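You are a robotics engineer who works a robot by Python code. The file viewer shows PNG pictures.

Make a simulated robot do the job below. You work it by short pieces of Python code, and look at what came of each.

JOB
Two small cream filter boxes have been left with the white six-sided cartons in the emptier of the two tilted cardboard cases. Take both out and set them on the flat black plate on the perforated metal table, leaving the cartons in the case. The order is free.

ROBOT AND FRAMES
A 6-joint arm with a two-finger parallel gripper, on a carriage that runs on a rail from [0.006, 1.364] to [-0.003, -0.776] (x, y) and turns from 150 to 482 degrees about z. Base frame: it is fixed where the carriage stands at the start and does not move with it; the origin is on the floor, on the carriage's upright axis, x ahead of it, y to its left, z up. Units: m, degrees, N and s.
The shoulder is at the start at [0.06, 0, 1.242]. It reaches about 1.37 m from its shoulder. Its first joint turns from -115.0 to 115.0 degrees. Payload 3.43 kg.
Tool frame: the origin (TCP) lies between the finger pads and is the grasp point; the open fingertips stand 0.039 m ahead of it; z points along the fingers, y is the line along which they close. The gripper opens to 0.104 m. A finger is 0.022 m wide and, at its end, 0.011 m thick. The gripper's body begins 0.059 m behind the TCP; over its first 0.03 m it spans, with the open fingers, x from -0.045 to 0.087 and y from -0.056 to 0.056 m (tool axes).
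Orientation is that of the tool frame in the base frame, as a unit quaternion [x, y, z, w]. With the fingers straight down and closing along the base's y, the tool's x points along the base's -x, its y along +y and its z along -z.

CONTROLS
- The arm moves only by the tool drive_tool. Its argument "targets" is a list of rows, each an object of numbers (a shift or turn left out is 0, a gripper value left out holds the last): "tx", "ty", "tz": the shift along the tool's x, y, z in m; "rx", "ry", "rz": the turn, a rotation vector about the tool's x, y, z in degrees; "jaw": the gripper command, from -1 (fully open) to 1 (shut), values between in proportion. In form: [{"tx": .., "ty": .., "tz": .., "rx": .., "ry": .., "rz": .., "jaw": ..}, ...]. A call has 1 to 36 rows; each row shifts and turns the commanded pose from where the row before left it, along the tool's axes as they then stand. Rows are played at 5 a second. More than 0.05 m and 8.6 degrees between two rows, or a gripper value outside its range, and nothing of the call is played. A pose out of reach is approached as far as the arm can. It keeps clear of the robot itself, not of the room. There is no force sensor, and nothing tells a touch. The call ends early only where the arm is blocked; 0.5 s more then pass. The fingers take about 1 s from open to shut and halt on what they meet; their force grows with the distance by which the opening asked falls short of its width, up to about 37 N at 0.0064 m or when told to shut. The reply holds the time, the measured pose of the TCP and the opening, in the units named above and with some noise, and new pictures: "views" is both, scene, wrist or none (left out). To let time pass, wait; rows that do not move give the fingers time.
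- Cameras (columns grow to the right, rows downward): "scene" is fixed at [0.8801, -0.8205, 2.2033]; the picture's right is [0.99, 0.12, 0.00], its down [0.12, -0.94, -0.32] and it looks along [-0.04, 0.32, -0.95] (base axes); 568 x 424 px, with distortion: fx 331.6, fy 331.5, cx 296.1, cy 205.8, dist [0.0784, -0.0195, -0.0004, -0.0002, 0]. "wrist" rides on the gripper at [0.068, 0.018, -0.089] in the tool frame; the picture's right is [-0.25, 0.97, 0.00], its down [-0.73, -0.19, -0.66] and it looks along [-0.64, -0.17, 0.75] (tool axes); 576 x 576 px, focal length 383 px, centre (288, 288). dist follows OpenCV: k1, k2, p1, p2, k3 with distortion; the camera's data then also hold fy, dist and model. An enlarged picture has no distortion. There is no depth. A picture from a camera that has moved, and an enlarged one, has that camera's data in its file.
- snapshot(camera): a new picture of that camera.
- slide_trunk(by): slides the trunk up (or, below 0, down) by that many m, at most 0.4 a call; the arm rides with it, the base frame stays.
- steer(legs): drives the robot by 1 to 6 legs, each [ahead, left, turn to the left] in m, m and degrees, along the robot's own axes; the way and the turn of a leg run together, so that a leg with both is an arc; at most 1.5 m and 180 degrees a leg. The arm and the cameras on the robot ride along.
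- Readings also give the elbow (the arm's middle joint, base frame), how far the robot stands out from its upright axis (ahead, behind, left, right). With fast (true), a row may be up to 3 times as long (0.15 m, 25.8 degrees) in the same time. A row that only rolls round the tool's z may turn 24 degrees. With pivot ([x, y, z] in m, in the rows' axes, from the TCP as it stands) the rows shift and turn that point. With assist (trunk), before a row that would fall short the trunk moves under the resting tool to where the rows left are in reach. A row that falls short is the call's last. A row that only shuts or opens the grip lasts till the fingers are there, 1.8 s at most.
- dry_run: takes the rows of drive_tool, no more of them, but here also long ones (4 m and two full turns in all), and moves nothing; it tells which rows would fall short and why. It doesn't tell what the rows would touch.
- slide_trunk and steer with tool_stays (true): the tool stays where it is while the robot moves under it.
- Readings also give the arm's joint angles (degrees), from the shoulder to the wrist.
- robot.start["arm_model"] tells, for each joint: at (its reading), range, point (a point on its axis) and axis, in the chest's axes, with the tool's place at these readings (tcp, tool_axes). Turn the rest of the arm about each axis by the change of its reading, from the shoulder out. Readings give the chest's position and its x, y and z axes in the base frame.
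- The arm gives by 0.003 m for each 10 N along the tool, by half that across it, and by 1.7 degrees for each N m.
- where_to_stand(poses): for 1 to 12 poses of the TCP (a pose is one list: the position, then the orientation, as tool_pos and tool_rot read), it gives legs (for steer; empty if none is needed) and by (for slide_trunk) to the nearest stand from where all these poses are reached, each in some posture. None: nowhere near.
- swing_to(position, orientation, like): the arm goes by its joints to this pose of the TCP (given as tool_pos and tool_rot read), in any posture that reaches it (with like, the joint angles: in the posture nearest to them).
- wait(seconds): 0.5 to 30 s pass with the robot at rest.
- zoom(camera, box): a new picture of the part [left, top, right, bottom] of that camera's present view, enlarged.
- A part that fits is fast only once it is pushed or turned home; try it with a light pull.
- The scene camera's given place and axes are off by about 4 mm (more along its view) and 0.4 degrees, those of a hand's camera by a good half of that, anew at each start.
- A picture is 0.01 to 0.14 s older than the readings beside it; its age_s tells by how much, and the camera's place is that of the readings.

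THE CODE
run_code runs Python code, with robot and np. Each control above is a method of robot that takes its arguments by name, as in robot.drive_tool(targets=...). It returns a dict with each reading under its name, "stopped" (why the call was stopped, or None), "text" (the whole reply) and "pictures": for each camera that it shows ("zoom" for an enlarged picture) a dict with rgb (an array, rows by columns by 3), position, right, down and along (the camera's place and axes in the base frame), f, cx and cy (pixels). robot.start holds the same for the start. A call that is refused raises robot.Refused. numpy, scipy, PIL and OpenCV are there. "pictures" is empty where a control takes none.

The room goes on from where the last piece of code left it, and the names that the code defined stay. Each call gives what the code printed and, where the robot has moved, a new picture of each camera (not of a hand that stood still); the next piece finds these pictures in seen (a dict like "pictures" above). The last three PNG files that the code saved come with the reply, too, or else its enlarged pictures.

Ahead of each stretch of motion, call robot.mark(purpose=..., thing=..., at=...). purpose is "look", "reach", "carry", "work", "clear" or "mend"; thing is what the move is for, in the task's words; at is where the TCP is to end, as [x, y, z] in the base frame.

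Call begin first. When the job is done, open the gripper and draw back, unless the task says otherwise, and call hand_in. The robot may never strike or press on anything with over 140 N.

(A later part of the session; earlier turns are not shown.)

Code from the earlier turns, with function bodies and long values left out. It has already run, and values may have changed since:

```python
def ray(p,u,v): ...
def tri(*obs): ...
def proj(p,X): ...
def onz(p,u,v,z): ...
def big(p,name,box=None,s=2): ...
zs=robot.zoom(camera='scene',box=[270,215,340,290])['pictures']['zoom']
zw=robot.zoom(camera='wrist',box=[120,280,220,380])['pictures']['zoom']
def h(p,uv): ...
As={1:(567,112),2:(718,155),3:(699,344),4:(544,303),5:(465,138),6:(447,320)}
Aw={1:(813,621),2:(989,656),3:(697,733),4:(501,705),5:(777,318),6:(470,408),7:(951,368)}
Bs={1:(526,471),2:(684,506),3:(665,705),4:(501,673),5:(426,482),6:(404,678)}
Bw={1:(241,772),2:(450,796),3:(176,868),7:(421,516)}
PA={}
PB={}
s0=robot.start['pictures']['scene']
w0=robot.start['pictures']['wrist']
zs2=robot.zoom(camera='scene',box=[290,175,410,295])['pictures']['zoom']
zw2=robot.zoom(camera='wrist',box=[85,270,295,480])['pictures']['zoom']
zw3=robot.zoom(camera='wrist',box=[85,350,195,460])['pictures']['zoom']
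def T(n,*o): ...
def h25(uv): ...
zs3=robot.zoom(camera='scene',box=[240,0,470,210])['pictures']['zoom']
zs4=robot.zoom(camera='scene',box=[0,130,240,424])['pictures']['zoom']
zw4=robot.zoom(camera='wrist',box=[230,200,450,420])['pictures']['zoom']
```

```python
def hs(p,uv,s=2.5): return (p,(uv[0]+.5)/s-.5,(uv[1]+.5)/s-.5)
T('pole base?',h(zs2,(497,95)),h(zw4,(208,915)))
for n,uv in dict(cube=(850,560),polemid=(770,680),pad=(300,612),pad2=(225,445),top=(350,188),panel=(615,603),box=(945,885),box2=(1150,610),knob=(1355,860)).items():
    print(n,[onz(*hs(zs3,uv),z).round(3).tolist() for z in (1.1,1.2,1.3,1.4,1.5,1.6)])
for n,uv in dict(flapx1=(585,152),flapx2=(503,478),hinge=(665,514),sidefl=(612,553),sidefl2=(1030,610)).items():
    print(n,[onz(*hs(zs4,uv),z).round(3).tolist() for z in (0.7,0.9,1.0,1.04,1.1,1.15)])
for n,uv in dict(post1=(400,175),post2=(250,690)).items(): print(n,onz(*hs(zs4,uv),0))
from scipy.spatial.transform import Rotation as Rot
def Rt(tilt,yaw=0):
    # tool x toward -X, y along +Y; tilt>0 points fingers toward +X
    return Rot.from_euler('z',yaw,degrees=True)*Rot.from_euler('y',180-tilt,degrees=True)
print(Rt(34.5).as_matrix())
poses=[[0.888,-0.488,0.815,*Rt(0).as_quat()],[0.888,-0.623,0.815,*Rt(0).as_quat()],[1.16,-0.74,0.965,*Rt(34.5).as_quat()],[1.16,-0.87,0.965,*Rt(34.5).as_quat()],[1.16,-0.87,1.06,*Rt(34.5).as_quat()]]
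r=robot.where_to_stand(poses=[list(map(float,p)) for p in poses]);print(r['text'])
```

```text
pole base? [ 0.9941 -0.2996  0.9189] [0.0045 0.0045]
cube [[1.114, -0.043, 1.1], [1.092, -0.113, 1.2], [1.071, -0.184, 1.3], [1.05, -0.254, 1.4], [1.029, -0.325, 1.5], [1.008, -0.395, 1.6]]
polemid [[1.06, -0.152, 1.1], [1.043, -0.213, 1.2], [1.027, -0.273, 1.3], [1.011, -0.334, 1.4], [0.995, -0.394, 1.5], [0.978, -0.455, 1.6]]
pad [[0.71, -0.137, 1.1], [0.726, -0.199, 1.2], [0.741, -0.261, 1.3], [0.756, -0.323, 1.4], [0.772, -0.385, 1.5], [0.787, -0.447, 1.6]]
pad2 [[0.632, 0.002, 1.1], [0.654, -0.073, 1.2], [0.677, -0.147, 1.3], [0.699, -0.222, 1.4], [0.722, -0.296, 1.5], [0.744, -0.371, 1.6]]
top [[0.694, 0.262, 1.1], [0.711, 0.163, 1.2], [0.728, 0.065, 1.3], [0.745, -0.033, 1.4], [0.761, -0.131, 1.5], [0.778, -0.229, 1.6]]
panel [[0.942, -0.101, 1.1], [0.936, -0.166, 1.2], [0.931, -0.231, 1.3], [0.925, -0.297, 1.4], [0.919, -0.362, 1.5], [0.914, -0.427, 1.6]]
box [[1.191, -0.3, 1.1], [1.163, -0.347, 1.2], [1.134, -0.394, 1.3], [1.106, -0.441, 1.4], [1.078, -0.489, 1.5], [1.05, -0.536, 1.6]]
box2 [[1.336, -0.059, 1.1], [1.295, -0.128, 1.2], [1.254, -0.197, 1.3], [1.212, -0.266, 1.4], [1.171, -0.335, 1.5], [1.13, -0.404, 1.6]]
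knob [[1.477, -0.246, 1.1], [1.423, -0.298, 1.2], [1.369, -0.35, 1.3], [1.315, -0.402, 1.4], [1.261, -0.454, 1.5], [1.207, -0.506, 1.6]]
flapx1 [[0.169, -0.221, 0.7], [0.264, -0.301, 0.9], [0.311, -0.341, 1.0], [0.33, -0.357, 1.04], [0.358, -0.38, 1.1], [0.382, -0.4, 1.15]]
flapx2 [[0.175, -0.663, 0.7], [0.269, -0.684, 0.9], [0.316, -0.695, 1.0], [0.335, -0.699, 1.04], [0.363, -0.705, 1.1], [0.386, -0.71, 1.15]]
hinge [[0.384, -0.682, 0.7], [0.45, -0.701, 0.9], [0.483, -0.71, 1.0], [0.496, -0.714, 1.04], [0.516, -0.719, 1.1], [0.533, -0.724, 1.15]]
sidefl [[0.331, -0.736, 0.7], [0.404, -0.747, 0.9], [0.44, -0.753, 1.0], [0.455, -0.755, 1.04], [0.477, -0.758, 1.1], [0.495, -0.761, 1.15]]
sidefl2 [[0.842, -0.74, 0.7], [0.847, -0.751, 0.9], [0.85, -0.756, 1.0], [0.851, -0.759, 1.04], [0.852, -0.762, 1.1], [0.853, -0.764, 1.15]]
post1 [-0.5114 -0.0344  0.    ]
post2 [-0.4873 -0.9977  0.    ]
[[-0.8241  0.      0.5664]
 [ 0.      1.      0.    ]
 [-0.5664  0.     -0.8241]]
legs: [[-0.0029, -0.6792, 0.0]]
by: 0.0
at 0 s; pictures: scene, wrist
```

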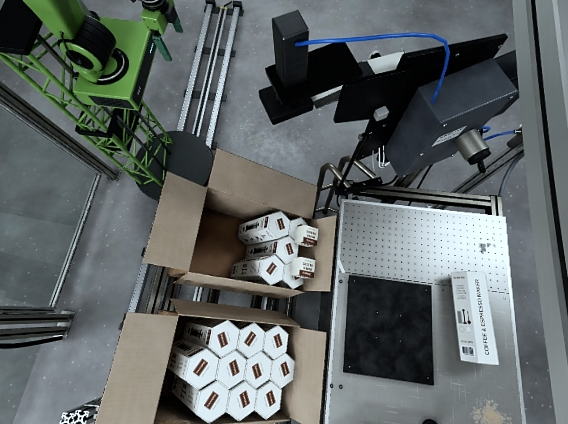

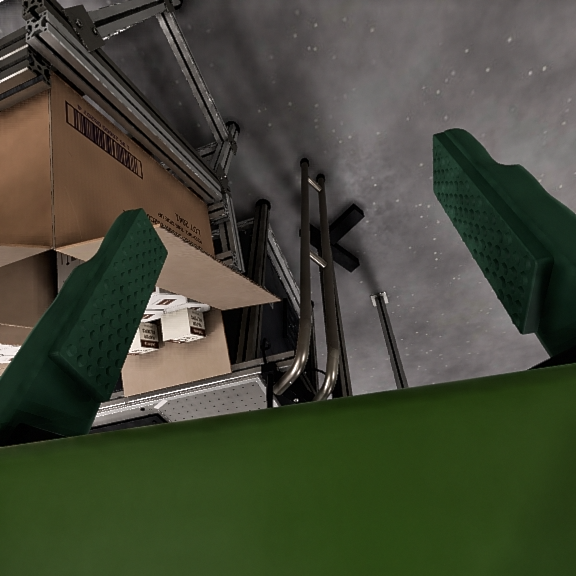

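```python
for n,uv in dict(c1=(327,245),c2=(375,75),c3=(185,228),c4=(345,275),disc=(532,400)).items():
    print(n,[onz(*h25(uv),z).round(3).tolist() for z in (0.15,0.9,1.0,1.05,1.1)])
am=robot.start['arm_model']
def fk(q,chest):
    R=np.eye(3);t=np.zeros(3);pts=[]
    for i in range(7):
        p=np.array(am['point'][i]);a=np.array(am['axis'][i])
        pts.append(R@p+t+chest)
        if np.linalg.norm(a)<.5: continue
        Ri=Rot.from_rotvec(a/np.linalg.norm(a)*np.radians(q[i]-am['at'][i])).as_matrix()
        t=t+R@(p-Ri@p);R=R@Ri
    return R@np.array(am['tcp'])+t+chest,R@np.array(am['tool_axes']).T,np.array(pts)
from scipy.optimize import least_squares
def ik(P,Rd,chest,q0):
    def f(q):
        p,R,_=fk(q,chest)
        return np.r_[p-P,0.3*Rot.from_matrix(R.T@Rd.as_matrix()).as_rotvec(),1e-3*q[2]]
    s=least_squares(f,q0);return s.x,np.linalg.norm(s.fun)
for cy in (-0.62,-0.68,-0.72):
  ch=np.array([-0.003,cy,1.2422])
  for p in poses+[[1.13,-0.72,0.965,*Rt(34.5).as_quat()],[1.13,-0.85,0.965,*Rt(34.5).as_quat()],[1.0,-0.72,1.06,*Rt(15).as_quat()]]:
    q,e=ik(np.array(p[:3]),Rot.from_quat(p[3:]),ch,np.array([0,50,0,70,0,50,0.]))
    print(cy,p[:3],q.round(1),round(e,4),fk(q,ch)[2][3].round(2))
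```

```text
c1 [[-0.475, 0.527, 0.15], [0.02, 0.035, 0.9], [0.086, -0.031, 1.0], [0.119, -0.064, 1.05], [0.152, -0.097, 1.1]]
c2 [[-0.488, 1.137, 0.15], [0.011, 0.422, 0.9], [0.078, 0.327, 1.0], [0.111, 0.279, 1.05], [0.145, 0.232, 1.1]]
c3 [[-0.875, 0.524, 0.15], [-0.234, 0.033, 0.9], [-0.148, -0.032, 1.0], [-0.106, -0.065, 1.05], [-0.063, -0.098, 1.1]]
c4 [[-0.401, 0.437, 0.15], [0.067, -0.022, 0.9], [0.129, -0.083, 1.0], [0.161, -0.114, 1.05], [0.192, -0.145, 1.1]]
disc [[0.191, 0.122, 0.15], [0.443, -0.222, 0.9], [0.476, -0.268, 1.0], [0.493, -0.291, 1.05], [0.51, -0.314, 1.1]]
-0.62 [0.888, -0.488, 0.815] [-9.  68.3  0.  94.1 -0.  17.6  9. ] 0.0 [ 0.71 -0.52  1.45]
-0.62 [0.888, -0.623, 0.815] [ 0.2 68.  -0.  95.7 -0.  16.3 -0.2] 0.0 [ 0.71 -0.62  1.46]
-0.62 [1.16, -0.74, 0.965] [   7.    67.6    0.    72.1 -146.8   -7.2  141.2] 0.0 [ 0.71 -0.7   1.46]
-0.62 [1.16, -0.87, 0.965] [  14.3   69.3    0.    67.1 -140.8  -12.8  129.6] 0.0 [ 0.7  -0.78  1.44]
-0.62 [1.16, -0.87, 1.06] [ 14.3  63.5   0.   68.1  29.2  16.7 -40. ] 0.0 [ 0.68 -0.78  1.51]
-0.62 [1.13, -0.72, 0.965] [   6.    65.6    0.    78.2 -118.8   -3.9  113.9] 0.0 [ 0.7  -0.69  1.49]
-0.62 [1.13, -0.85, 0.965] [  13.6   66.9    0.    74.  -124.5   -9.3  113.6] 0.0 [ 0.69 -0.77  1.47]
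-0.62 [1.0, -0.72, 1.06] [  6.4  53.9   0.   90.1   4.6  21.2 -10.5] 0.0 [ 0.64 -0.69  1.61]
-0.68 [0.888, -0.488, 0.815] [-13.   68.7   0.   92.4  -0.   18.9  13. ] 0.0 [ 0.7  -0.53  1.45]
-0.68 [0.888, -0.623, 0.815] [-3.9 68.  -0.  95.4 -0.  16.6  3.9] 0.0 [ 0.71 -0.64  1.46]
-0.68 [1.16, -0.74, 0.965] [  3.5  67.2  -0.   73.2  21.    5.5 -23.8] 0.0 [ 0.71 -0.72  1.47]
-0.68 [1.16, -0.87, 0.965] [  11.    68.3   -0.    69.9 -141.4   -9.9  132.7] 0.0 [ 0.7  -0.81  1.45]
-0.68 [1.16, -0.87, 1.06] [ 11.   62.5  -0.   70.9  26.4  14.  -34.8] 0.0 [ 0.68 -0.8   1.52]
-0.68 [1.13, -0.72, 0.965] [  2.4  65.3  -0.   79.   48.5   1.8 -50.5] 0.0 [ 0.7  -0.71  1.49]
-0.68 [1.13, -0.85, 0.965] [  10.1   66.2    0.    76.4 -120.5   -6.6  112.3] 0.0 [ 0.7  -0.79  1.48]
-0.68 [1.0, -0.72, 1.06] [ 2.6 53.6  0.  90.8  1.9 20.6 -4.3] 0.0 [ 0.64 -0.71  1.61]
-0.72 [0.888, -0.488, 0.815] [-15.6  69.   -0.   90.8  -0.   20.1  15.6] 0.0 [ 0.69 -0.54  1.45]
-0.72 [0.888, -0.623, 0.815] [-6.7 68.2  0.  94.8 -0.  17.   6.6] 0.0 [ 0.71 -0.64  1.46]
-0.72 [1.16, -0.74, 0.965] [ 1.2 67.1 -0.  73.5  7.7  5.  -8.6] 0.0 [ 0.71 -0.73  1.47]
-0.72 [1.16, -0.87, 0.965] [   8.7   67.9    0.    71.3 -143.6   -8.3  136.7] 0.0 [ 0.71 -0.82  1.46]
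-0.72 [1.16, -0.87, 1.06] [  8.7  62.   -0.   72.3  23.3  12.5 -30. ] 0.0 [ 0.68 -0.82  1.52]
-0.72 [1.13, -0.72, 0.965] [ 0.  65.2  0.  79.2  0.1  1.1 -0.2] 0.0 [ 0.7  -0.72  1.49]
-0.72 [1.13, -0.85, 0.965] [   7.8   65.8    0.    77.6 -118.8   -5.   112.4] 0.0 [ 0.7  -0.81  1.48]
-0.72 [1.0, -0.72, 1.06] [ 0.  53.5  0.  91.  -0.  20.5 -0. ] 0.0 [ 0.64 -0.72  1.61]
at 0 s; pictures: none, as the robot has not moved
```

```python
def ony(p,u,v,y):
    o,d=ray(p,u,v);return o+d*(y-o[1])/d[1]
for uv in [(100,150),(55,10),(60,70),(0,75),(330,10),(460,255)]:
    print(uv,ony(*h(w0,uv),-0.3985),ony(*h(w0,uv),-0.35),onz(*h(w0,uv),0))
zp=robot.zoom(camera='scene',box=[330,265,450,395])['pictures']['zoom'];big(zp,'a.png',s=2.5)
for uv in [(943,781),(1001,789),(941,843),(1001,852)]: print(onz(*h25(uv),0.916))
ch=np.array([-0.003,-0.70,1.2422])
for p,t in [([0.885,-0.488,0.815],-12.5),([0.885,-0.623,0.815],-12.5),([1.17,-0.71,0.965],22),([1.17,-0.89,0.965],22),([1.21,-0.72,0.965],22),([1.21,-0.88,0.965],22)]:
    q,e=ik(np.array(p),Rt(t),ch,np.array([0,50,0,70,0,50,0.]))
    print(p,q.round(1),round(e,4),fk(q,ch)[2][3].round(2))
```

```text
(100, 150) [ 0.3292 -0.3985  0.8003] [ 0.329  -0.35    0.8817] [ 0.3314 -0.8754  0.    ]
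(55, 10) [ 0.2431 -0.3985  0.7388] [ 0.2536 -0.35    0.8279] [ 0.1554 -0.8007 -0.    ]
(60, 70) [ 0.2773 -0.3985  0.7824] [ 0.2836 -0.35    0.866 ] [ 0.2186 -0.8523  0.    ]
(0, 75) [ 0.2708 -0.3985  0.8504] [ 0.2779 -0.35    0.9255] [ 0.1906 -0.9476  0.    ]
(330, 10) [ 0.3016 -0.3985  0.0286] [ 0.3049 -0.35    0.2067] [ 0.3011 -0.4063  0.    ]
(460, 255) [ 0.7167 -0.3985 -0.0739] [ 0.6679 -0.35    0.117 ] [ 0.6978 -0.3797  0.    ]
[ 1.171  -0.7632  0.916 ]
[ 1.2544 -0.7631  0.916 ]
[ 1.171 -0.847  0.916]
[ 1.2551 -0.8473  0.916 ]
[0.885, -0.488, 0.815] [-13.6  70.9   0.   84.7   4.9  36.7   9.4] 0.0 [ 0.71 -0.54  1.42]
[0.885, -0.623, 0.815] [-5.  70.   0.  88.3  1.9 34.2  3.3] 0.0 [ 0.72 -0.64  1.43]
[1.17, -0.71, 0.965] [ 0.6 69.5  0.  63.1  0.5 25.4 -1. ] 0.0 [ 0.72 -0.71  1.44]
[1.17, -0.89, 0.965] [ 10.4  70.9   0.   59.    8.1  28.6 -16.8] 0.0 [ 0.71 -0.82  1.42]
[1.21, -0.72, 0.965] [ 1.1 73.2  0.  53.   0.8 31.9 -1.6] 0.0 [ 0.73 -0.71  1.4 ]
[1.21, -0.88, 0.965] [  9.5  74.8  -0.   48.6   6.2  35.  -13.9] 0.0 [ 0.73 -0.81  1.38]
at 0 s; pictures: a.png
```

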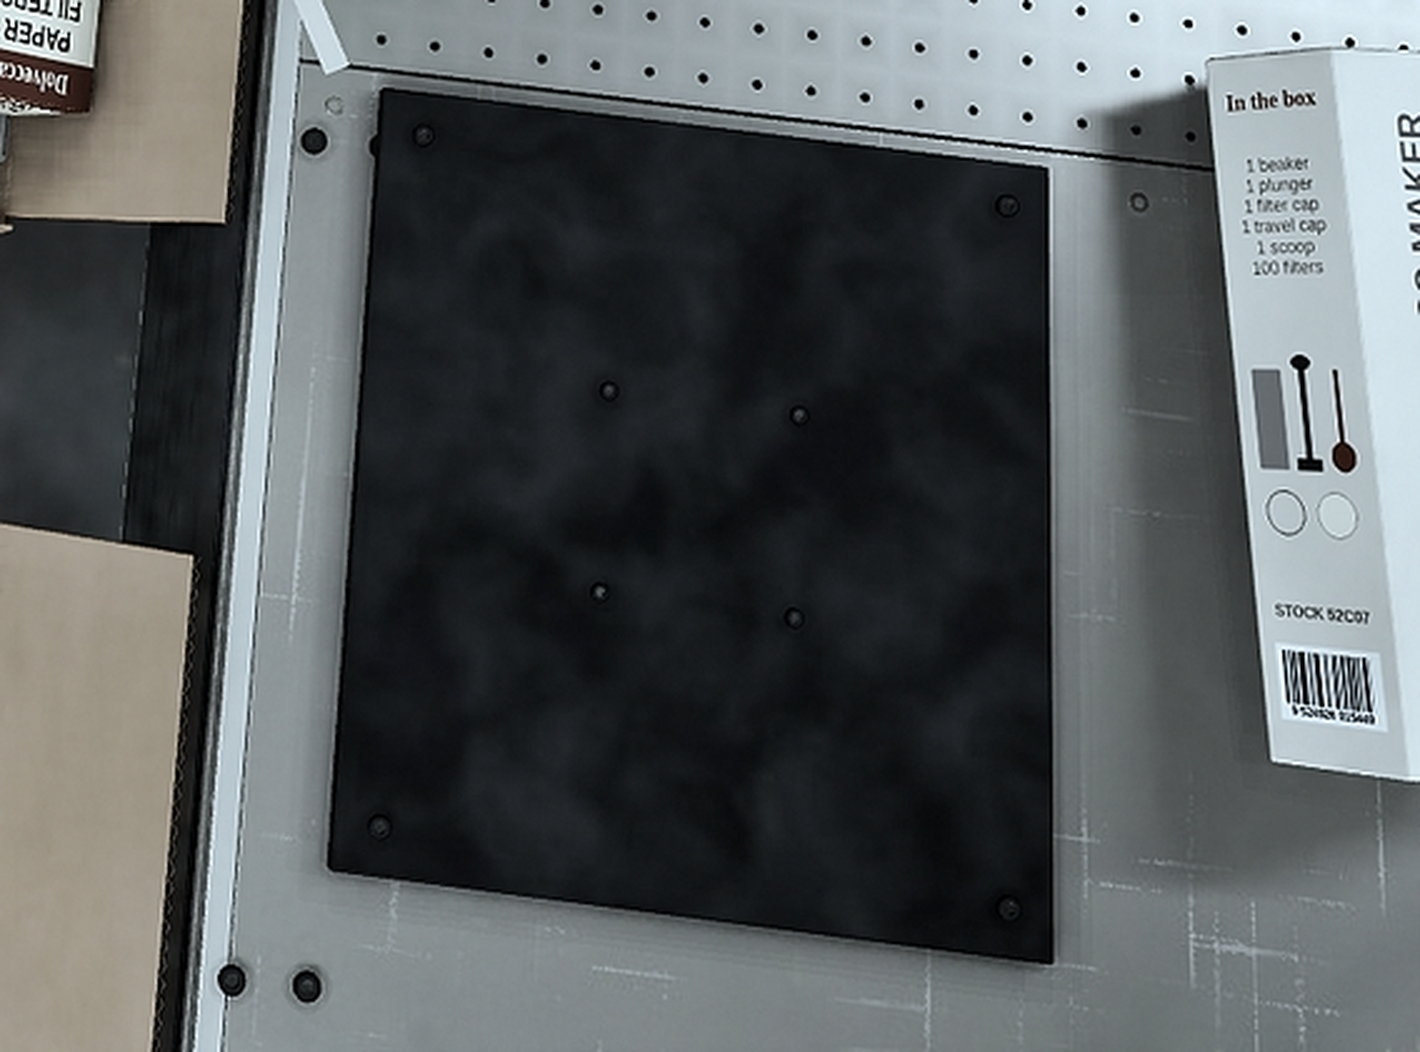

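```python
robot.mark(purpose='reach',thing='cream filter box',at=[0.39,-0.735,1.361])
r=robot.steer(legs=[[-0.003,-0.70,0]]);print(r['text'])
```

```text
time: 3.9
tool_pos: [0.3908, -0.7319, 1.3612]
tool_rot: [0.047, 0.999, 0.0, -0.002]
opening: 0.1042
joint angles: [6.1, -0.4, 0.0, 146.7, 0.0, 33.9, -0.5]
elbow: [0.0975, -0.6984, 1.9337]
trunk travel left (down, up): [-0.857, 0.133]
robot x, y, heading: [-0.0029, -0.695, 0.1]
stands out: [0.457, 0.298, 2.291, 0.311]
chest position: [-0.0025, -0.6982, 1.2417]
chest axes: [[1.0, 0.0023, -0.0001], [-0.0023, 1.0, 0.0008], [0.0001, -0.0008, 1.0]]
at 4 s; pictures: scene, wrist
```

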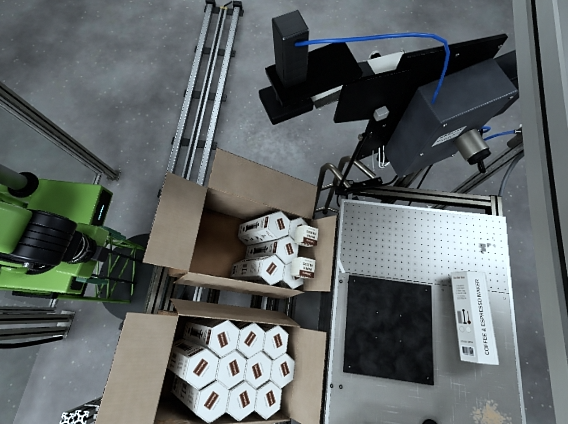

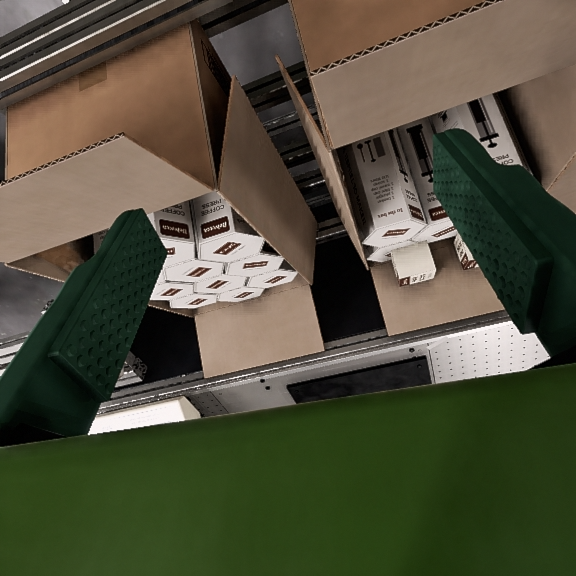

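```python
w1=seen['wrist']
zw5=robot.zoom(camera='wrist',box=[380,205,485,310])['pictures']['zoom']
zw6=robot.zoom(camera='wrist',box=[350,310,460,420])['pictures']['zoom']
big(zw5,'a.png');big(zw6,'b.png');big(w1,'c.png')
for k in PB: print('B',k,proj(zw5,PB[k])*2)
for k in PA: print('A',k,proj(zw5,PA[k])*2)
```

```text
B 1 [[670.3769 707.9401]]
B 2 [[643.2159 804.7226]]
B 3 [[268.9616 901.6112]]
A 1 [[1473.9365  497.0785]]
A 2 [[1378.8592  614.1409]]
A 3 [[972.3309 718.2949]]
A 4 [[1033.3117  613.1451]]
A 5 [[1347.3705  164.5383]]
A 6 [[922.1557 291.1148]]
at 4 s; pictures: a.png, b.png, c.png
```

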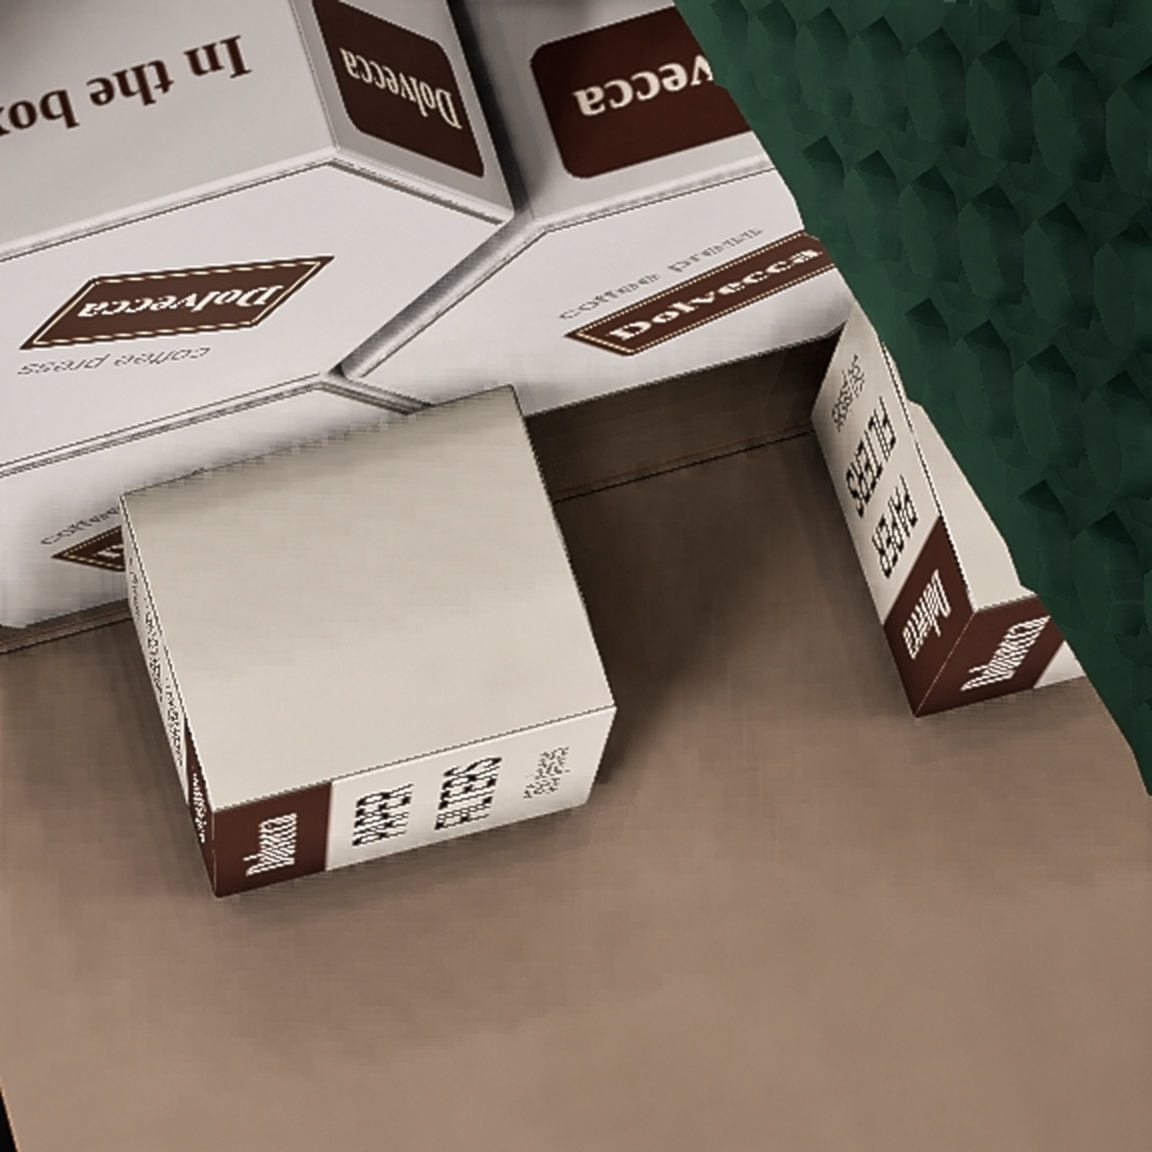

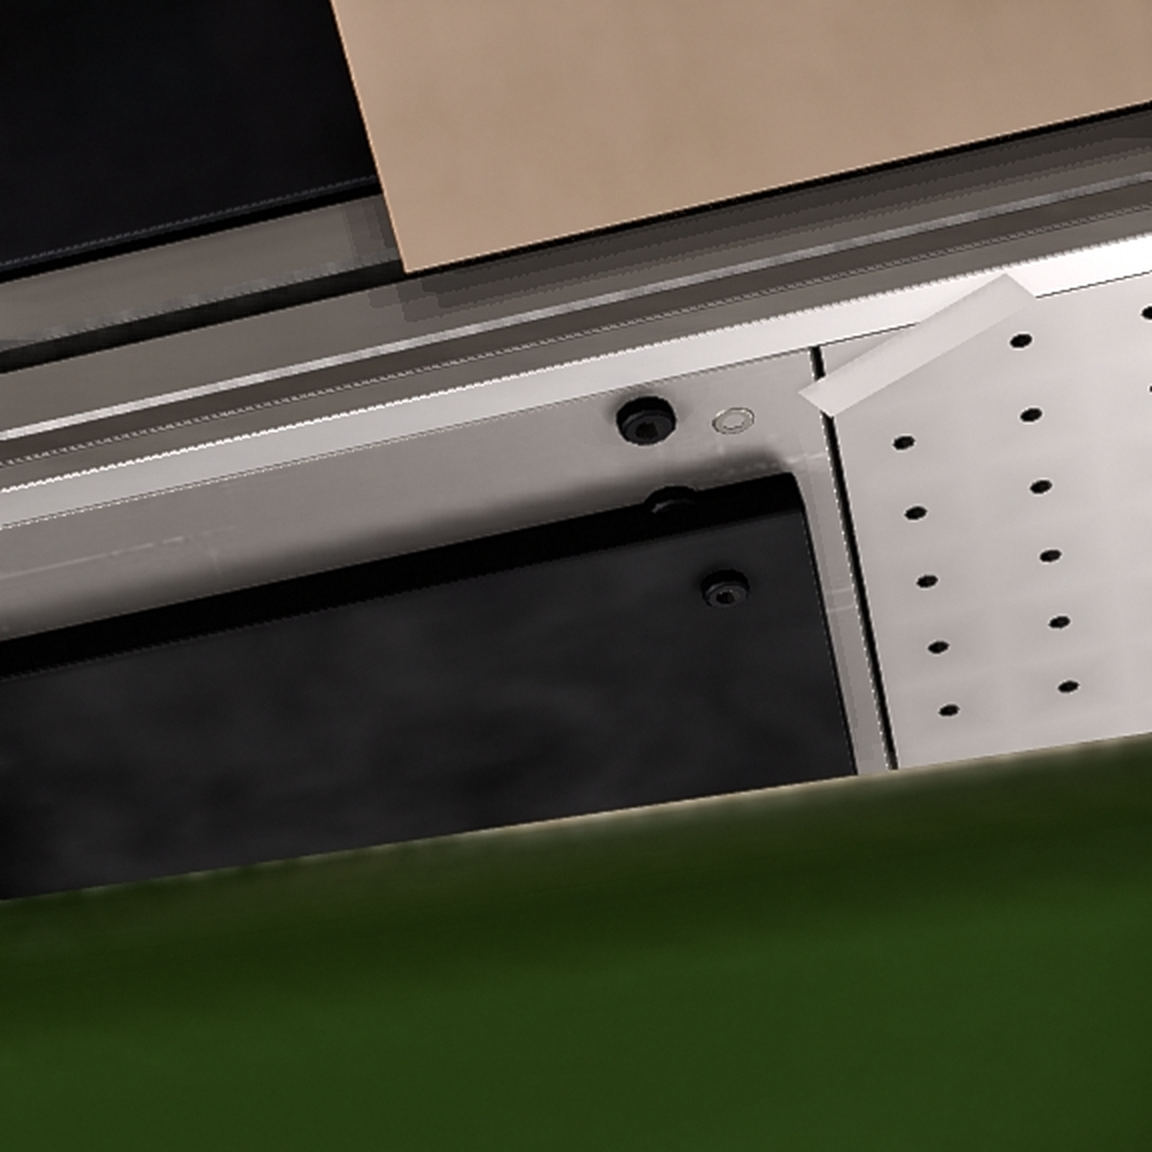

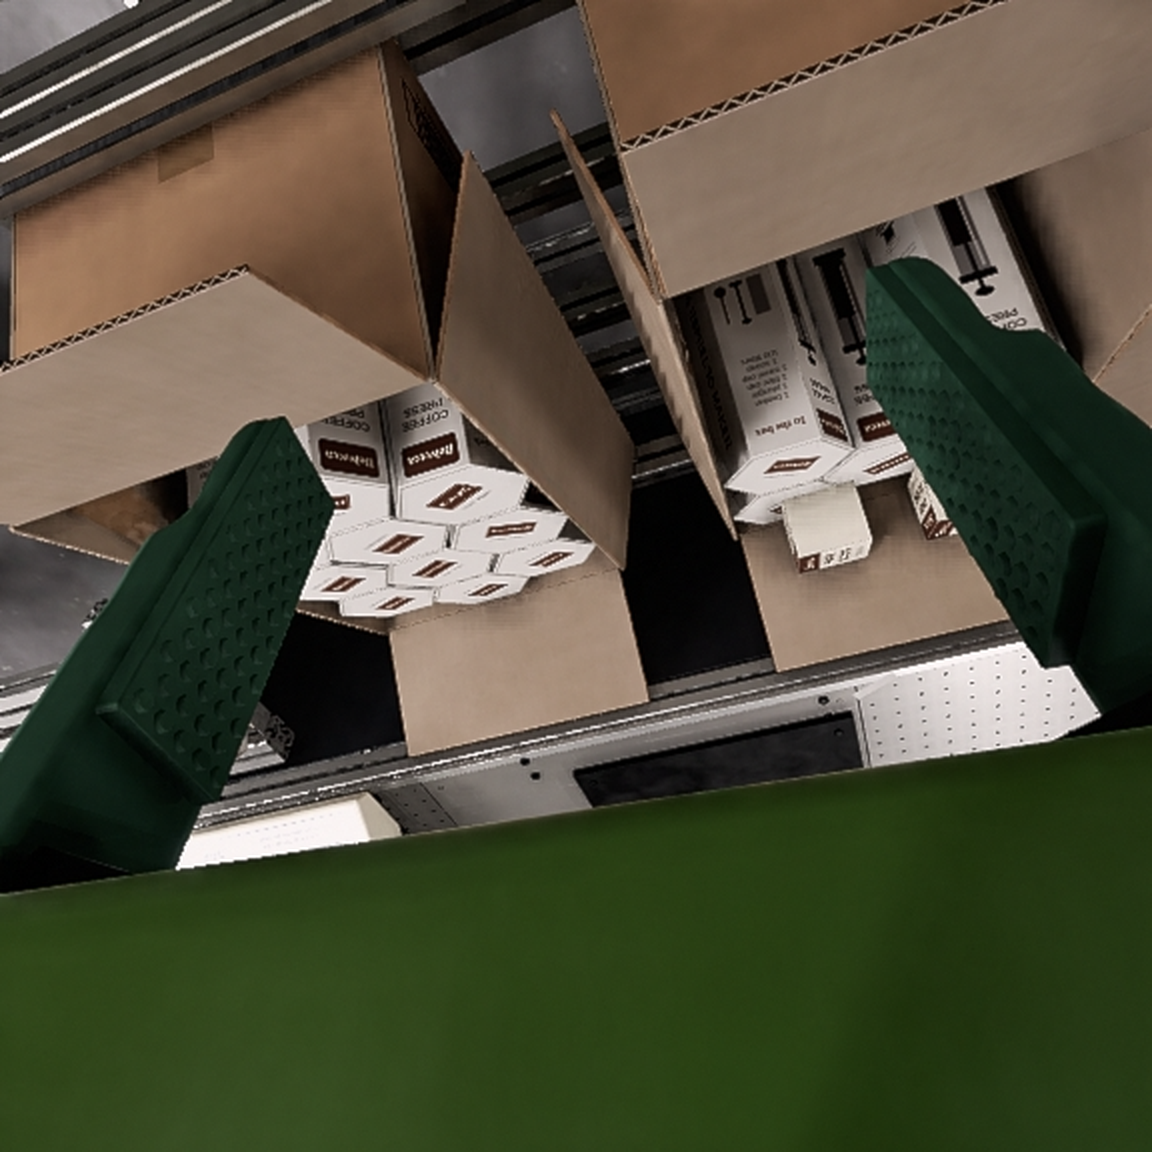

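```python
from scipy.spatial.transform import Slerp
from scipy.special import comb
def pose(r): return np.array(r['tool_pos'],float),Rot.from_quat(r['tool_rot'])
def bez(C,n=400):
    C=np.array(C,float);k=len(C)-1;t=np.linspace(0,1,n)[:,None]
    return sum(comb(k,i)*t**i*(1-t)**(k-i)*C[i] for i in range(k+1))
def path(C,R0,R1,vmax=0.046,v0=0.015,v1=0.008,acc=0.012,rs=(0,1)):
    P=bez(C);s=np.r_[0,np.cumsum(np.linalg.norm(np.diff(P,axis=0),axis=1))];L=s[-1]
    v=np.minimum(vmax,np.minimum(np.sqrt(v0**2+2*acc*s),np.sqrt(v1**2+2*acc*(L-s))))
    t=np.r_[0,np.cumsum(np.diff(s)/((v[1:]+v[:-1])/2))];n=int(np.ceil(t[-1]))
    ss=np.interp(np.linspace(0,t[-1],n+1)[1:],t,s)
    sl=Slerp([0,1],Rot.concatenate([R0,R1]));out=[]
    for x in ss:
        u=np.clip((x/L-rs[0])/(rs[1]-rs[0]),0,1);u=u*u*(3-2*u)
        out.append((np.array([np.interp(x,s,P[:,i]) for i in range(3)]),sl(u)))
    return out
def rows(p,R,way):
    out=[]
    for w in way:
        d=R.inv().apply(w[0]-p);a=np.degrees((R.inv()*w[1]).as_rotvec())
        row=dict(zip(['tx','ty','tz','rx','ry','rz'],map(float,np.r_[d,a])))
        if len(w)>2 and w[2] is not None: row['jaw']=float(w[2])
        out.append(row);p,R=w[0],w[1]
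    return out
p0,R0=pose(r)
Rg=Rt(-12.5);zg=Rg.apply([0,0,1])
G=np.array([0.8875,-0.627,0.816]);pre=G-0.12*zg
way=path([p0,p0+[0.25,0.05,-0.08],pre-0.13*zg,pre],R0,Rg,v1=0.012)
rw=rows(p0,R0,way);print(len(rw),pre)
d=robot.dry_run(targets=rw);print(d['text'])
ch=np.array(r['chest position']);q=np.array(r['joint angles'])
for w in way[::3]:
    q,e=ik(w[0],w[1],ch,q);print(w[0],q.round(0),fk(q,ch)[2][3].round(2))
```

```text
18 [ 0.9135 -0.627   0.9332]
every row is in reach
[ 0.4097 -0.7281  1.3549] [  5.   2.  -0. 145.  -0.  33.   1.] [ 0.12 -0.7   1.93]
[ 0.5176 -0.7069  1.3108] [  1.  13.  -0. 138.   0.  31.   4.] [ 0.26 -0.7   1.9 ]
[ 0.6343 -0.6843  1.2486] [ -1.  25.   0. 127.   0.  32.   5.] [ 0.39 -0.69  1.85]
[ 0.744  -0.6631  1.1745] [ -3.  37.   0. 114.   1.  37.   4.] [ 0.51 -0.68  1.77]
[ 0.8429 -0.6437  1.0862] [ -4.  48.  -0. 100.   1.  42.   4.] [ 0.6  -0.66  1.67]
[ 0.9112 -0.6289  0.9786] [-4. 59.  0. 88.  1. 45.  3.] [ 0.67 -0.65  1.55]
at 4 s; pictures: scene, wrist
```

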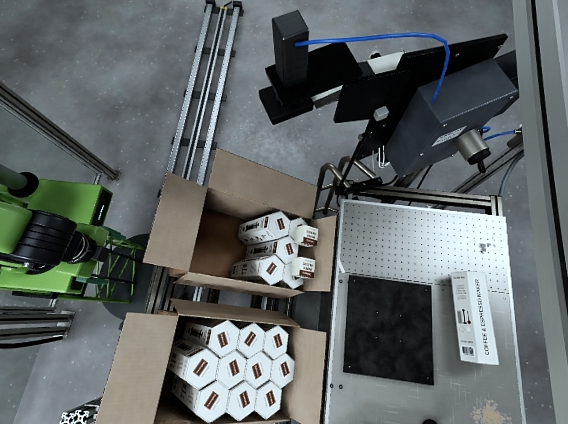

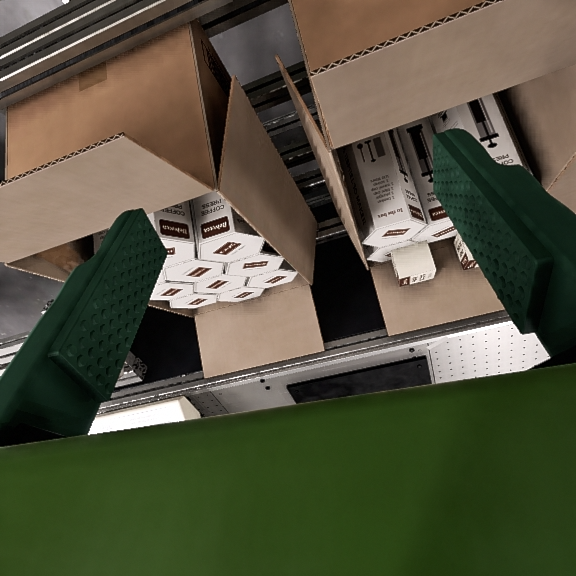

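```python
robot.mark(purpose='reach',thing='cream filter box',at=G.tolist())
r=robot.drive_tool(targets=rw,views='wrist');print(r['text'])
w2=r['pictures']['wrist'];big(w2,'a.png')
```

```text
time: 7.9
tool_pos: [0.9141, -0.6268, 0.9338]
tool_rot: [0.002, 0.994, -0.001, -0.108]
opening: 0.1042
joint angles: [-4.3, 62.8, 0.0, 87.0, 1.3, 42.7, 3.7]
elbow: [0.69, -0.6436, 1.5162]
joints allow a turn about the tool's z of: [170.0, -170.0]
trunk travel left (down, up): [-0.857, 0.133]
robot x, y, heading: [-0.0028, -0.6945, 0.1]
stands out: [1.024, 0.299, 2.291, 0.311]
chest position: [-0.0034, -0.6968, 1.2426]
chest axes: [[1.0, 0.0023, 0.0002], [-0.0023, 1.0, 0.0], [-0.0002, 0.0, 1.0]]
at 8 s; pictures: scene, wrist, a.png
```

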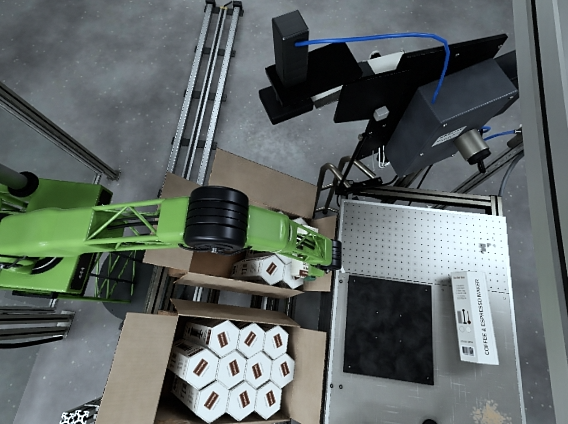

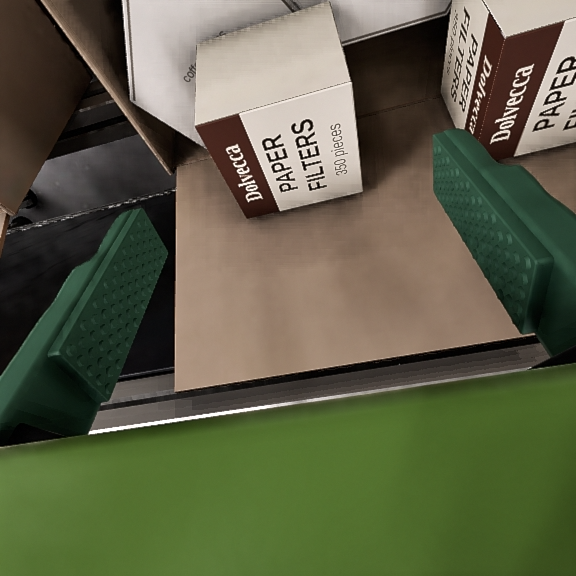

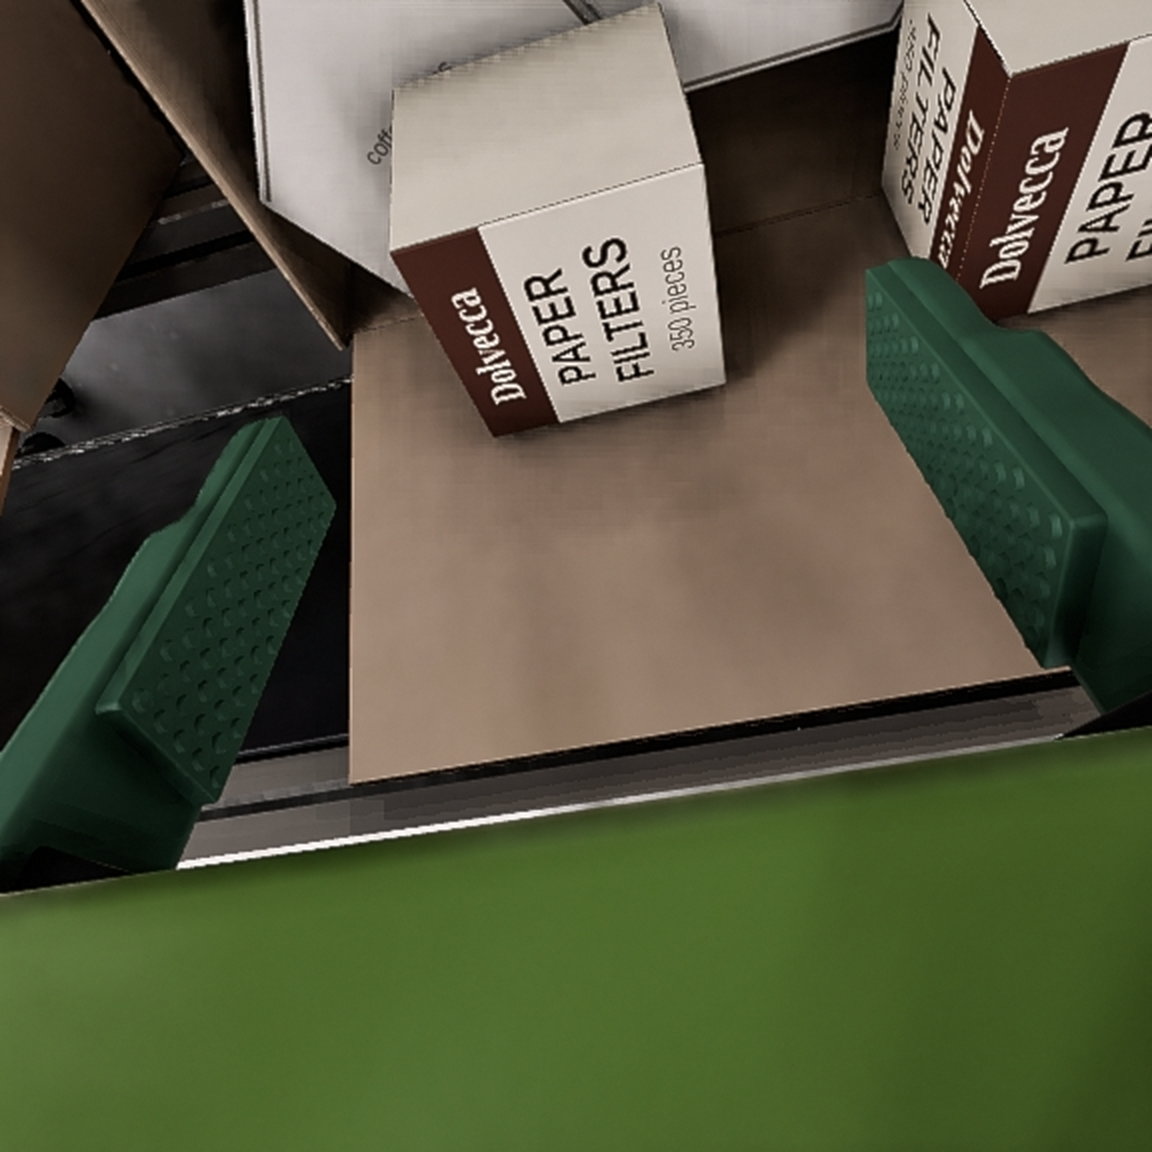

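```python
obs=[]
def add(cam,grp,name,p,uv): obs.append((cam,grp,name,h(p,uv)))
for k,uv in As.items(): add('s','zs','A%d'%k,zs,uv)
for k,uv in Bs.items(): add('s','zs','B%d'%k,zs,uv)
for k,uv in Aw.items(): add('w','zw','A%d'%k,zw,uv)
for k,uv in Bw.items(): add('w','zw','B%d'%k,zw,uv)
for n,uv in dict(B1=(615,706),B2=(586,803),B3=(217,897),B4=(212,810),B5=(513,385),B6=(121,497),A3=(917,716),A4=(975,610)).items(): add('w','zw5',n,zw5,uv)
for n,uv in dict(B1=(703,162),B2=(725,383),B3=(495,436),B4=(390,251),B5=(659,3),B6=(394,91),A4=(1010,74),F2=(350,783)).items(): add('w','w2',n,w2,uv)
for n,a,b,c in [('PC',(564,702),(752,693),(803,507)),('PS',(598,741),(724,756),(726,596)),('TS',(505,746),(604,626),(647,428)),('RG',(523,717),(683,620),(733,420)),('H1',(521,608),(879,563),(1021,341)),('H2',(562,661),(841,636),(904,442)),('F2',(431,816),(415,494),(406,272))]:
    add('s','zs2',n,zs2,a);add('w','zw3',n,zw3,b);add('w','zw6',n,zw6,c)
def ba(obs):
    names=sorted({o[2] for o in obs if sum(x[2]==o[2] for x in obs)>1});ob=[o for o in obs if o[2] in names]
    grps=sorted({o[1] for o in ob if o[0]=='w'})
    X0=np.array([tri(*[o[3] for o in ob if o[2]==n])[0] for n in names])
    def f(x):
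        cs,cw=x[:6],x[6:12];g=x[12:12+6*len(grps)].reshape(-1,6);X=x[12+6*len(grps):].reshape(-1,3)
        res=[cs[:3]/[.003,.003,.005],cs[3:]/np.radians(.3),cw[:3]/.002,cw[3:]/np.radians(.2),(g[:,:3]/.0007).ravel(),(g[:,3:]/np.radians(.08)).ravel()]
        for cam,grp,n,(p,u,v) in ob:
            M=np.array([p['right'],p['down'],p['along']]);c=M@(X[names.index(n)]-p['position'])
            e=cs if cam=='s' else cw+g[grps.index(grp)]
            c=c-e[:3];c=c-np.cross(e[3:],c)
            res.append(np.array([p['f']*c[0]/c[2]+p['cx']-u,p['f']*c[1]/c[2]+p['cy']-v])/0.8)
        return np.concatenate(res)
    s=least_squares(f,np.r_[np.zeros(12+6*len(grps)),X0.ravel()],x_scale=0.001)
    cov=np.linalg.inv(s.jac.T@s.jac);sd=np.sqrt(np.diag(cov))[12+6*len(grps):].reshape(-1,3)
    X=s.x[12+6*len(grps):].reshape(-1,3)
    print('cost',s.cost,len(s.fun),'scene',s.x[:3],np.degrees(s.x[3:6]),'wrist',s.x[6:9],np.degrees(s.x[9:12]))
    for n,x,e in zip(names,X,sd): print(n,x,e)
    return dict(zip(names,X)),s.x
Q,xx=ba(obs)
for b in 'AB':
  for i,j in [(1,2),(4,3),(1,4),(2,3),(5,6),(1,5),(4,6)]:
    d=Q[b+str(j)]-Q[b+str(i)];print(b,i,j,round(np.linalg.norm(d),4),d/np.linalg.norm(d))
# pad extent in the tool frame
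pc,Rc=pose(r)
for uv,y in [((868,272),.052),((868,380),.052),((1072,520),.052),((1045,665),.052),((285,418),-.052),((335,505),-.052),((120,710),-.052),((215,800),-.052)]:
    o,d=ray(*h(w2,uv));o=Rc.inv().apply(o-pc);d=Rc.inv().apply(d);print(o+d*(y-o[1])/d[1])
```

```text
cost 14.303929307007268 158 scene [-0.0009  0.0016 -0.0032] [-0.2659  0.1172  0.4487] wrist [0.0009 0.0003 0.0001] [0.051  0.0411 0.0391]
A1 [ 0.8738 -0.4569  0.8426] [0.0021 0.0021 0.0022]
A2 [ 0.9335 -0.4563  0.802 ] [0.0021 0.0022 0.0023]
A3 [ 0.9338 -0.5297  0.8016] [0.0021 0.0021 0.0022]
A4 [ 0.8732 -0.5299  0.8432] [0.002  0.0021 0.0021]
A5 [ 0.8367 -0.4563  0.79  ] [0.0021 0.0022 0.0022]
A6 [ 0.8371 -0.5297  0.7908] [0.0021 0.0022 0.0022]
B1 [ 0.8732 -0.5929  0.8431] [0.002  0.0021 0.0022]
B2 [ 0.9336 -0.593   0.8019] [0.0021 0.0021 0.0023]
B3 [ 0.9336 -0.6661  0.8015] [0.0021 0.0021 0.0023]
B4 [ 0.8728 -0.6663  0.8429] [0.002  0.0021 0.0022]
B5 [ 0.8365 -0.5926  0.7901] [0.002  0.0021 0.0022]
B6 [ 0.8368 -0.6661  0.79  ] [0.002  0.0021 0.0022]
F2 [ 0.9991 -0.718   0.8769] [0.0021 0.0021 0.0022]
H1 [ 1.0381 -0.6019  0.8989] [0.0021 0.0021 0.0023]
H2 [ 1.0627 -0.6282  0.8991] [0.0021 0.0021 0.0023]
PC [ 1.0639 -0.652   0.9092] [0.0021 0.0021 0.0023]
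PS [ 1.0831 -0.6715  0.9128] [0.0021 0.0021 0.0023]
RG [ 1.0429 -0.6613  0.8991] [0.0021 0.0021 0.0023]
TS [ 1.0352 -0.6787  0.9018] [0.0021 0.0021 0.0023]
A 1 2 0.0722 [ 0.8266  0.0078 -0.5628]
A 4 3 0.0735 [ 0.8244  0.0019 -0.566 ]
A 1 4 0.073 [-0.0083 -0.9999  0.008 ]
A 2 3 0.0735 [ 0.0039 -1.     -0.005 ]
A 5 6 0.0734 [ 0.0061 -0.9999  0.0096]
A 1 5 0.0644 [-0.5768  0.0089 -0.8168]
A 4 6 0.0637 [-0.5666  0.0035 -0.824 ]
B 1 2 0.0732 [ 0.826  -0.0017 -0.5637]
B 4 3 0.0735 [ 0.8265  0.0016 -0.5629]
B 1 4 0.0734 [-0.0047 -1.     -0.0028]
B 2 3 0.0731 [-0.0007 -1.     -0.0044]
B 5 6 0.0735 [ 0.0044 -1.     -0.0009]
B 1 5 0.0645 [-0.5692  0.0039 -0.8222]
B 4 6 0.064 [-0.5632  0.0025 -0.8263]
[0.0126 0.052  0.0405]
[-0.0078  0.052   0.0413]
[ 0.013   0.052  -0.0282]
[-0.0079  0.052  -0.0286]
[ 0.0142 -0.052   0.0365]
[-0.0059 -0.052   0.0365]
[ 0.0138 -0.052  -0.0307]
[-0.0059 -0.052  -0.0304]
at 8 s; pictures: none, as the robot has not moved
```

```python
th=np.radians(34.3);nn=np.array([np.sin(th),0,np.cos(th)]);dd=np.array([np.cos(th),0,-np.sin(th)])
def grasp(b):
    top=np.mean([Q[b+str(i)] for i in (1,2,3,4)],0)
    return top-0.014*nn-0.007*dd
GB,GA=grasp('B'),grasp('A');print(GB,GA)
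JG=1-0.068/0.052
p0,R0=pose(r)
way=path([p0,GB-0.05*zg,GB],R0,Rg,v0=0.012,v1=0.005,acc=0.008,rs=(0,0.5))
way+= [(GB,Rg,JG)]
rw=rows(p0,R0,way);print(len(rw))
robot.mark(purpose='reach',thing='cream filter box',at=GB.tolist())
r=robot.drive_tool(targets=rw,views='wrist');print(r['text'])
```

```text
[ 0.8896 -0.6296  0.8147] [ 0.8899 -0.4932  0.8148]
8
time: 10.7
tool_pos: [0.8891, -0.6296, 0.8146]
tool_rot: [-0.002, 0.994, 0.002, -0.11]
opening: 0.0741
joint angles: [-4.1, 70.2, 0.0, 87.7, 2.0, 34.7, 2.2]
elbow: [0.7182, -0.6469, 1.4343]
joints allow a turn about the tool's z of: [170.0, -170.0]
trunk travel left (down, up): [-0.857, 0.133]
robot x, y, heading: [-0.0028, -0.6945, 0.1]
stands out: [0.997, 0.298, 2.291, 0.311]
chest position: [-0.0031, -0.6967, 1.2425]
chest axes: [[1.0, 0.0024, 0.0], [-0.0024, 1.0, 0.0], [0.0, 0.0, 1.0]]
at 11 s; pictures: scene, wrist
```

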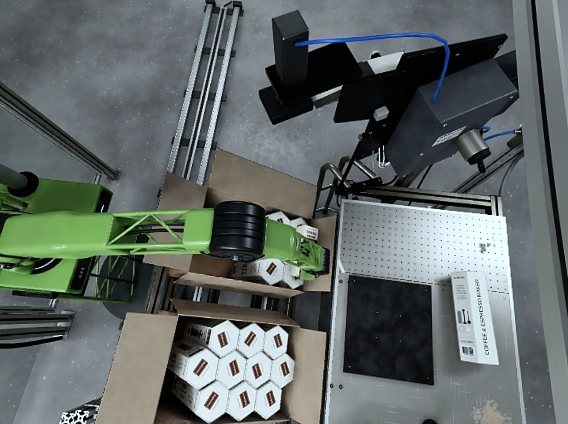

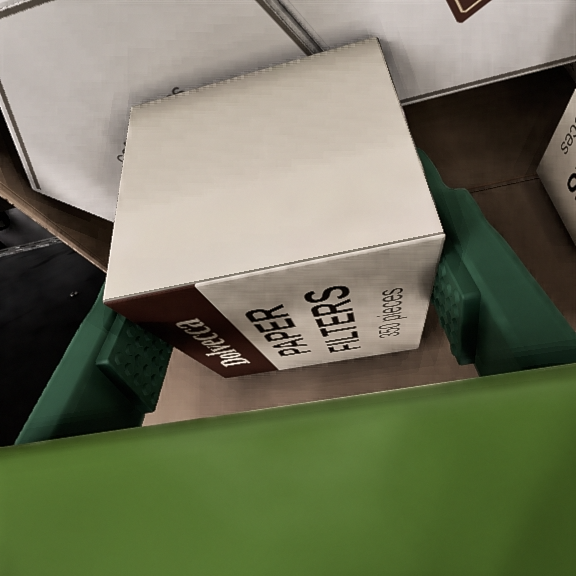

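```python
s=robot.snapshot(camera='wrist');print(s['text']);w3=s['pictures']['wrist']
for k in range(1,7): print(k,proj(w3,Q['B%d'%k]))
Rp=Rt(21.8)
PLB=np.array([1.157,-0.906,0.9092+0.0505])
def carry(p0,R0,PL):
    up=np.array([-0.05,0,1.0])
    return path([p0,p0+0.17*up,p0+[0.02,0,0.30],PL+[-0.08,0.02,0.17],PL+[0,0,0.12],PL+[0,0,0.025]],R0,Rp,v0=0.008,v1=0.010,acc=0.010,vmax=0.042,rs=(0.15,0.88))
p0,R0=pose(r);way=carry(p0,R0,PLB)
box=np.array([Q['B%d'%k] for k in (1,2,3,4)]);box=np.r_[box,box-0.064*nn];boxT=R0.inv().apply(box-p0)
body=np.array([[x,y,z] for x in(-.045,.087) for y in(-.056,.056) for z in(-.059,-.089)])
q=np.array(r['joint angles'])
for w in way:
    b=w[1].apply(boxT)+w[0];g=w[1].apply(body)+w[0];q,e=ik(w[0],w[1],ch,q)
    print(w[0],'box minz %.3f maxx %.3f'%(b[:,2].min(),b[:,0].max()),'body minz %.3f maxx %.3f'%(g[:,2].min(),g[:,0].max()),q.round(0))
rw=rows(p0,R0,way);print(robot.dry_run(targets=rw)['text'])
```

```text
taken
1 [[449.432  227.3832]]
2 [[420.7837 343.6933]]
3 [[229.5202 373.8961]]
4 [[111.3548 295.2224]]
5 [[381.644   34.9251]]
6 [[137.2157 107.3466]]
[ 0.8886 -0.6296  0.827 ] box minz 0.761 maxx 0.933 body minz 0.874 maxx 0.952 [-4. 69.  0. 88.  2. 35.  2.]
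[ 0.888  -0.6298  0.8487] box minz 0.783 maxx 0.933 body minz 0.896 maxx 0.952 [-4. 68.  0. 89.  2. 36.  2.]
[ 0.8885 -0.6308  0.8798] box minz 0.814 maxx 0.933 body minz 0.927 maxx 0.952 [-4. 65. -0. 90.  2. 37.  2.]
[ 0.8919 -0.6345  0.9187] box minz 0.853 maxx 0.936 body minz 0.966 maxx 0.955 [-4. 63. -0. 91.  2. 39.  2.]
[ 0.8995 -0.6428  0.9577] box minz 0.892 maxx 0.944 body minz 1.006 maxx 0.961 [-4. 60.  0. 91.  1. 41.  2.]
[ 0.9121 -0.6569  0.9935] box minz 0.928 maxx 0.957 body minz 1.045 maxx 0.971 [-3. 58. -0. 91.  1. 41.  2.]
[ 0.9294 -0.6768  1.0242] box minz 0.960 maxx 0.975 body minz 1.078 maxx 0.983 [-1. 56.  0. 90.  0. 40.  1.]
[ 0.9506 -0.7013  1.0486] box minz 0.986 maxx 0.997 body minz 1.106 maxx 0.998 [ 0. 54.  0. 89.  0. 38. -1.]
[ 0.9743 -0.7287  1.0667] box minz 1.006 maxx 1.021 body minz 1.121 maxx 1.016 [ 2. 54.  0. 88.  0. 35. -2.]
[ 0.9997 -0.7578  1.079 ] box minz 1.020 maxx 1.046 body minz 1.126 maxx 1.036 [ 4. 54.  0. 86.  1. 32. -5.]
[ 1.0263 -0.7876  1.0859] box minz 1.030 maxx 1.072 body minz 1.125 maxx 1.058 [ 6. 54.  0. 84.  2. 30. -8.]
[ 1.0539 -0.8173  1.0875] box minz 1.034 maxx 1.099 body minz 1.120 maxx 1.081 [  7.  55.   0.  81.   4.  28. -11.]
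[ 1.0821 -0.8461  1.0832] box minz 1.032 maxx 1.127 body minz 1.110 maxx 1.105 [  9.  57.  -0.  77.   6.  27. -14.]
[ 1.1104 -0.8726  1.0714] box minz 1.021 maxx 1.155 body minz 1.095 maxx 1.131 [ 10.  60.  -0.  73.   8.  27. -17.]
[ 1.1361 -0.8936  1.0493] box minz 1.000 maxx 1.180 body minz 1.072 maxx 1.156 [ 11.  63.  -0.  67.   9.  29. -18.]
[ 1.1512 -0.9034  1.0219] box minz 0.972 maxx 1.195 body minz 1.044 maxx 1.171 [ 11.  66.   0.  63.   9.  29. -18.]
[ 1.1562 -0.9057  0.999 ] box minz 0.949 maxx 1.200 body minz 1.021 maxx 1.176 [ 12.  68.   0.  62.   9.  29. -18.]
[ 1.157  -0.906   0.9847] box minz 0.935 maxx 1.201 body minz 1.007 maxx 1.177 [ 12.  69.  -0.  62.   9.  28. -19.]
every row is in reach
at 11 s; pictures: scene, wrist
```

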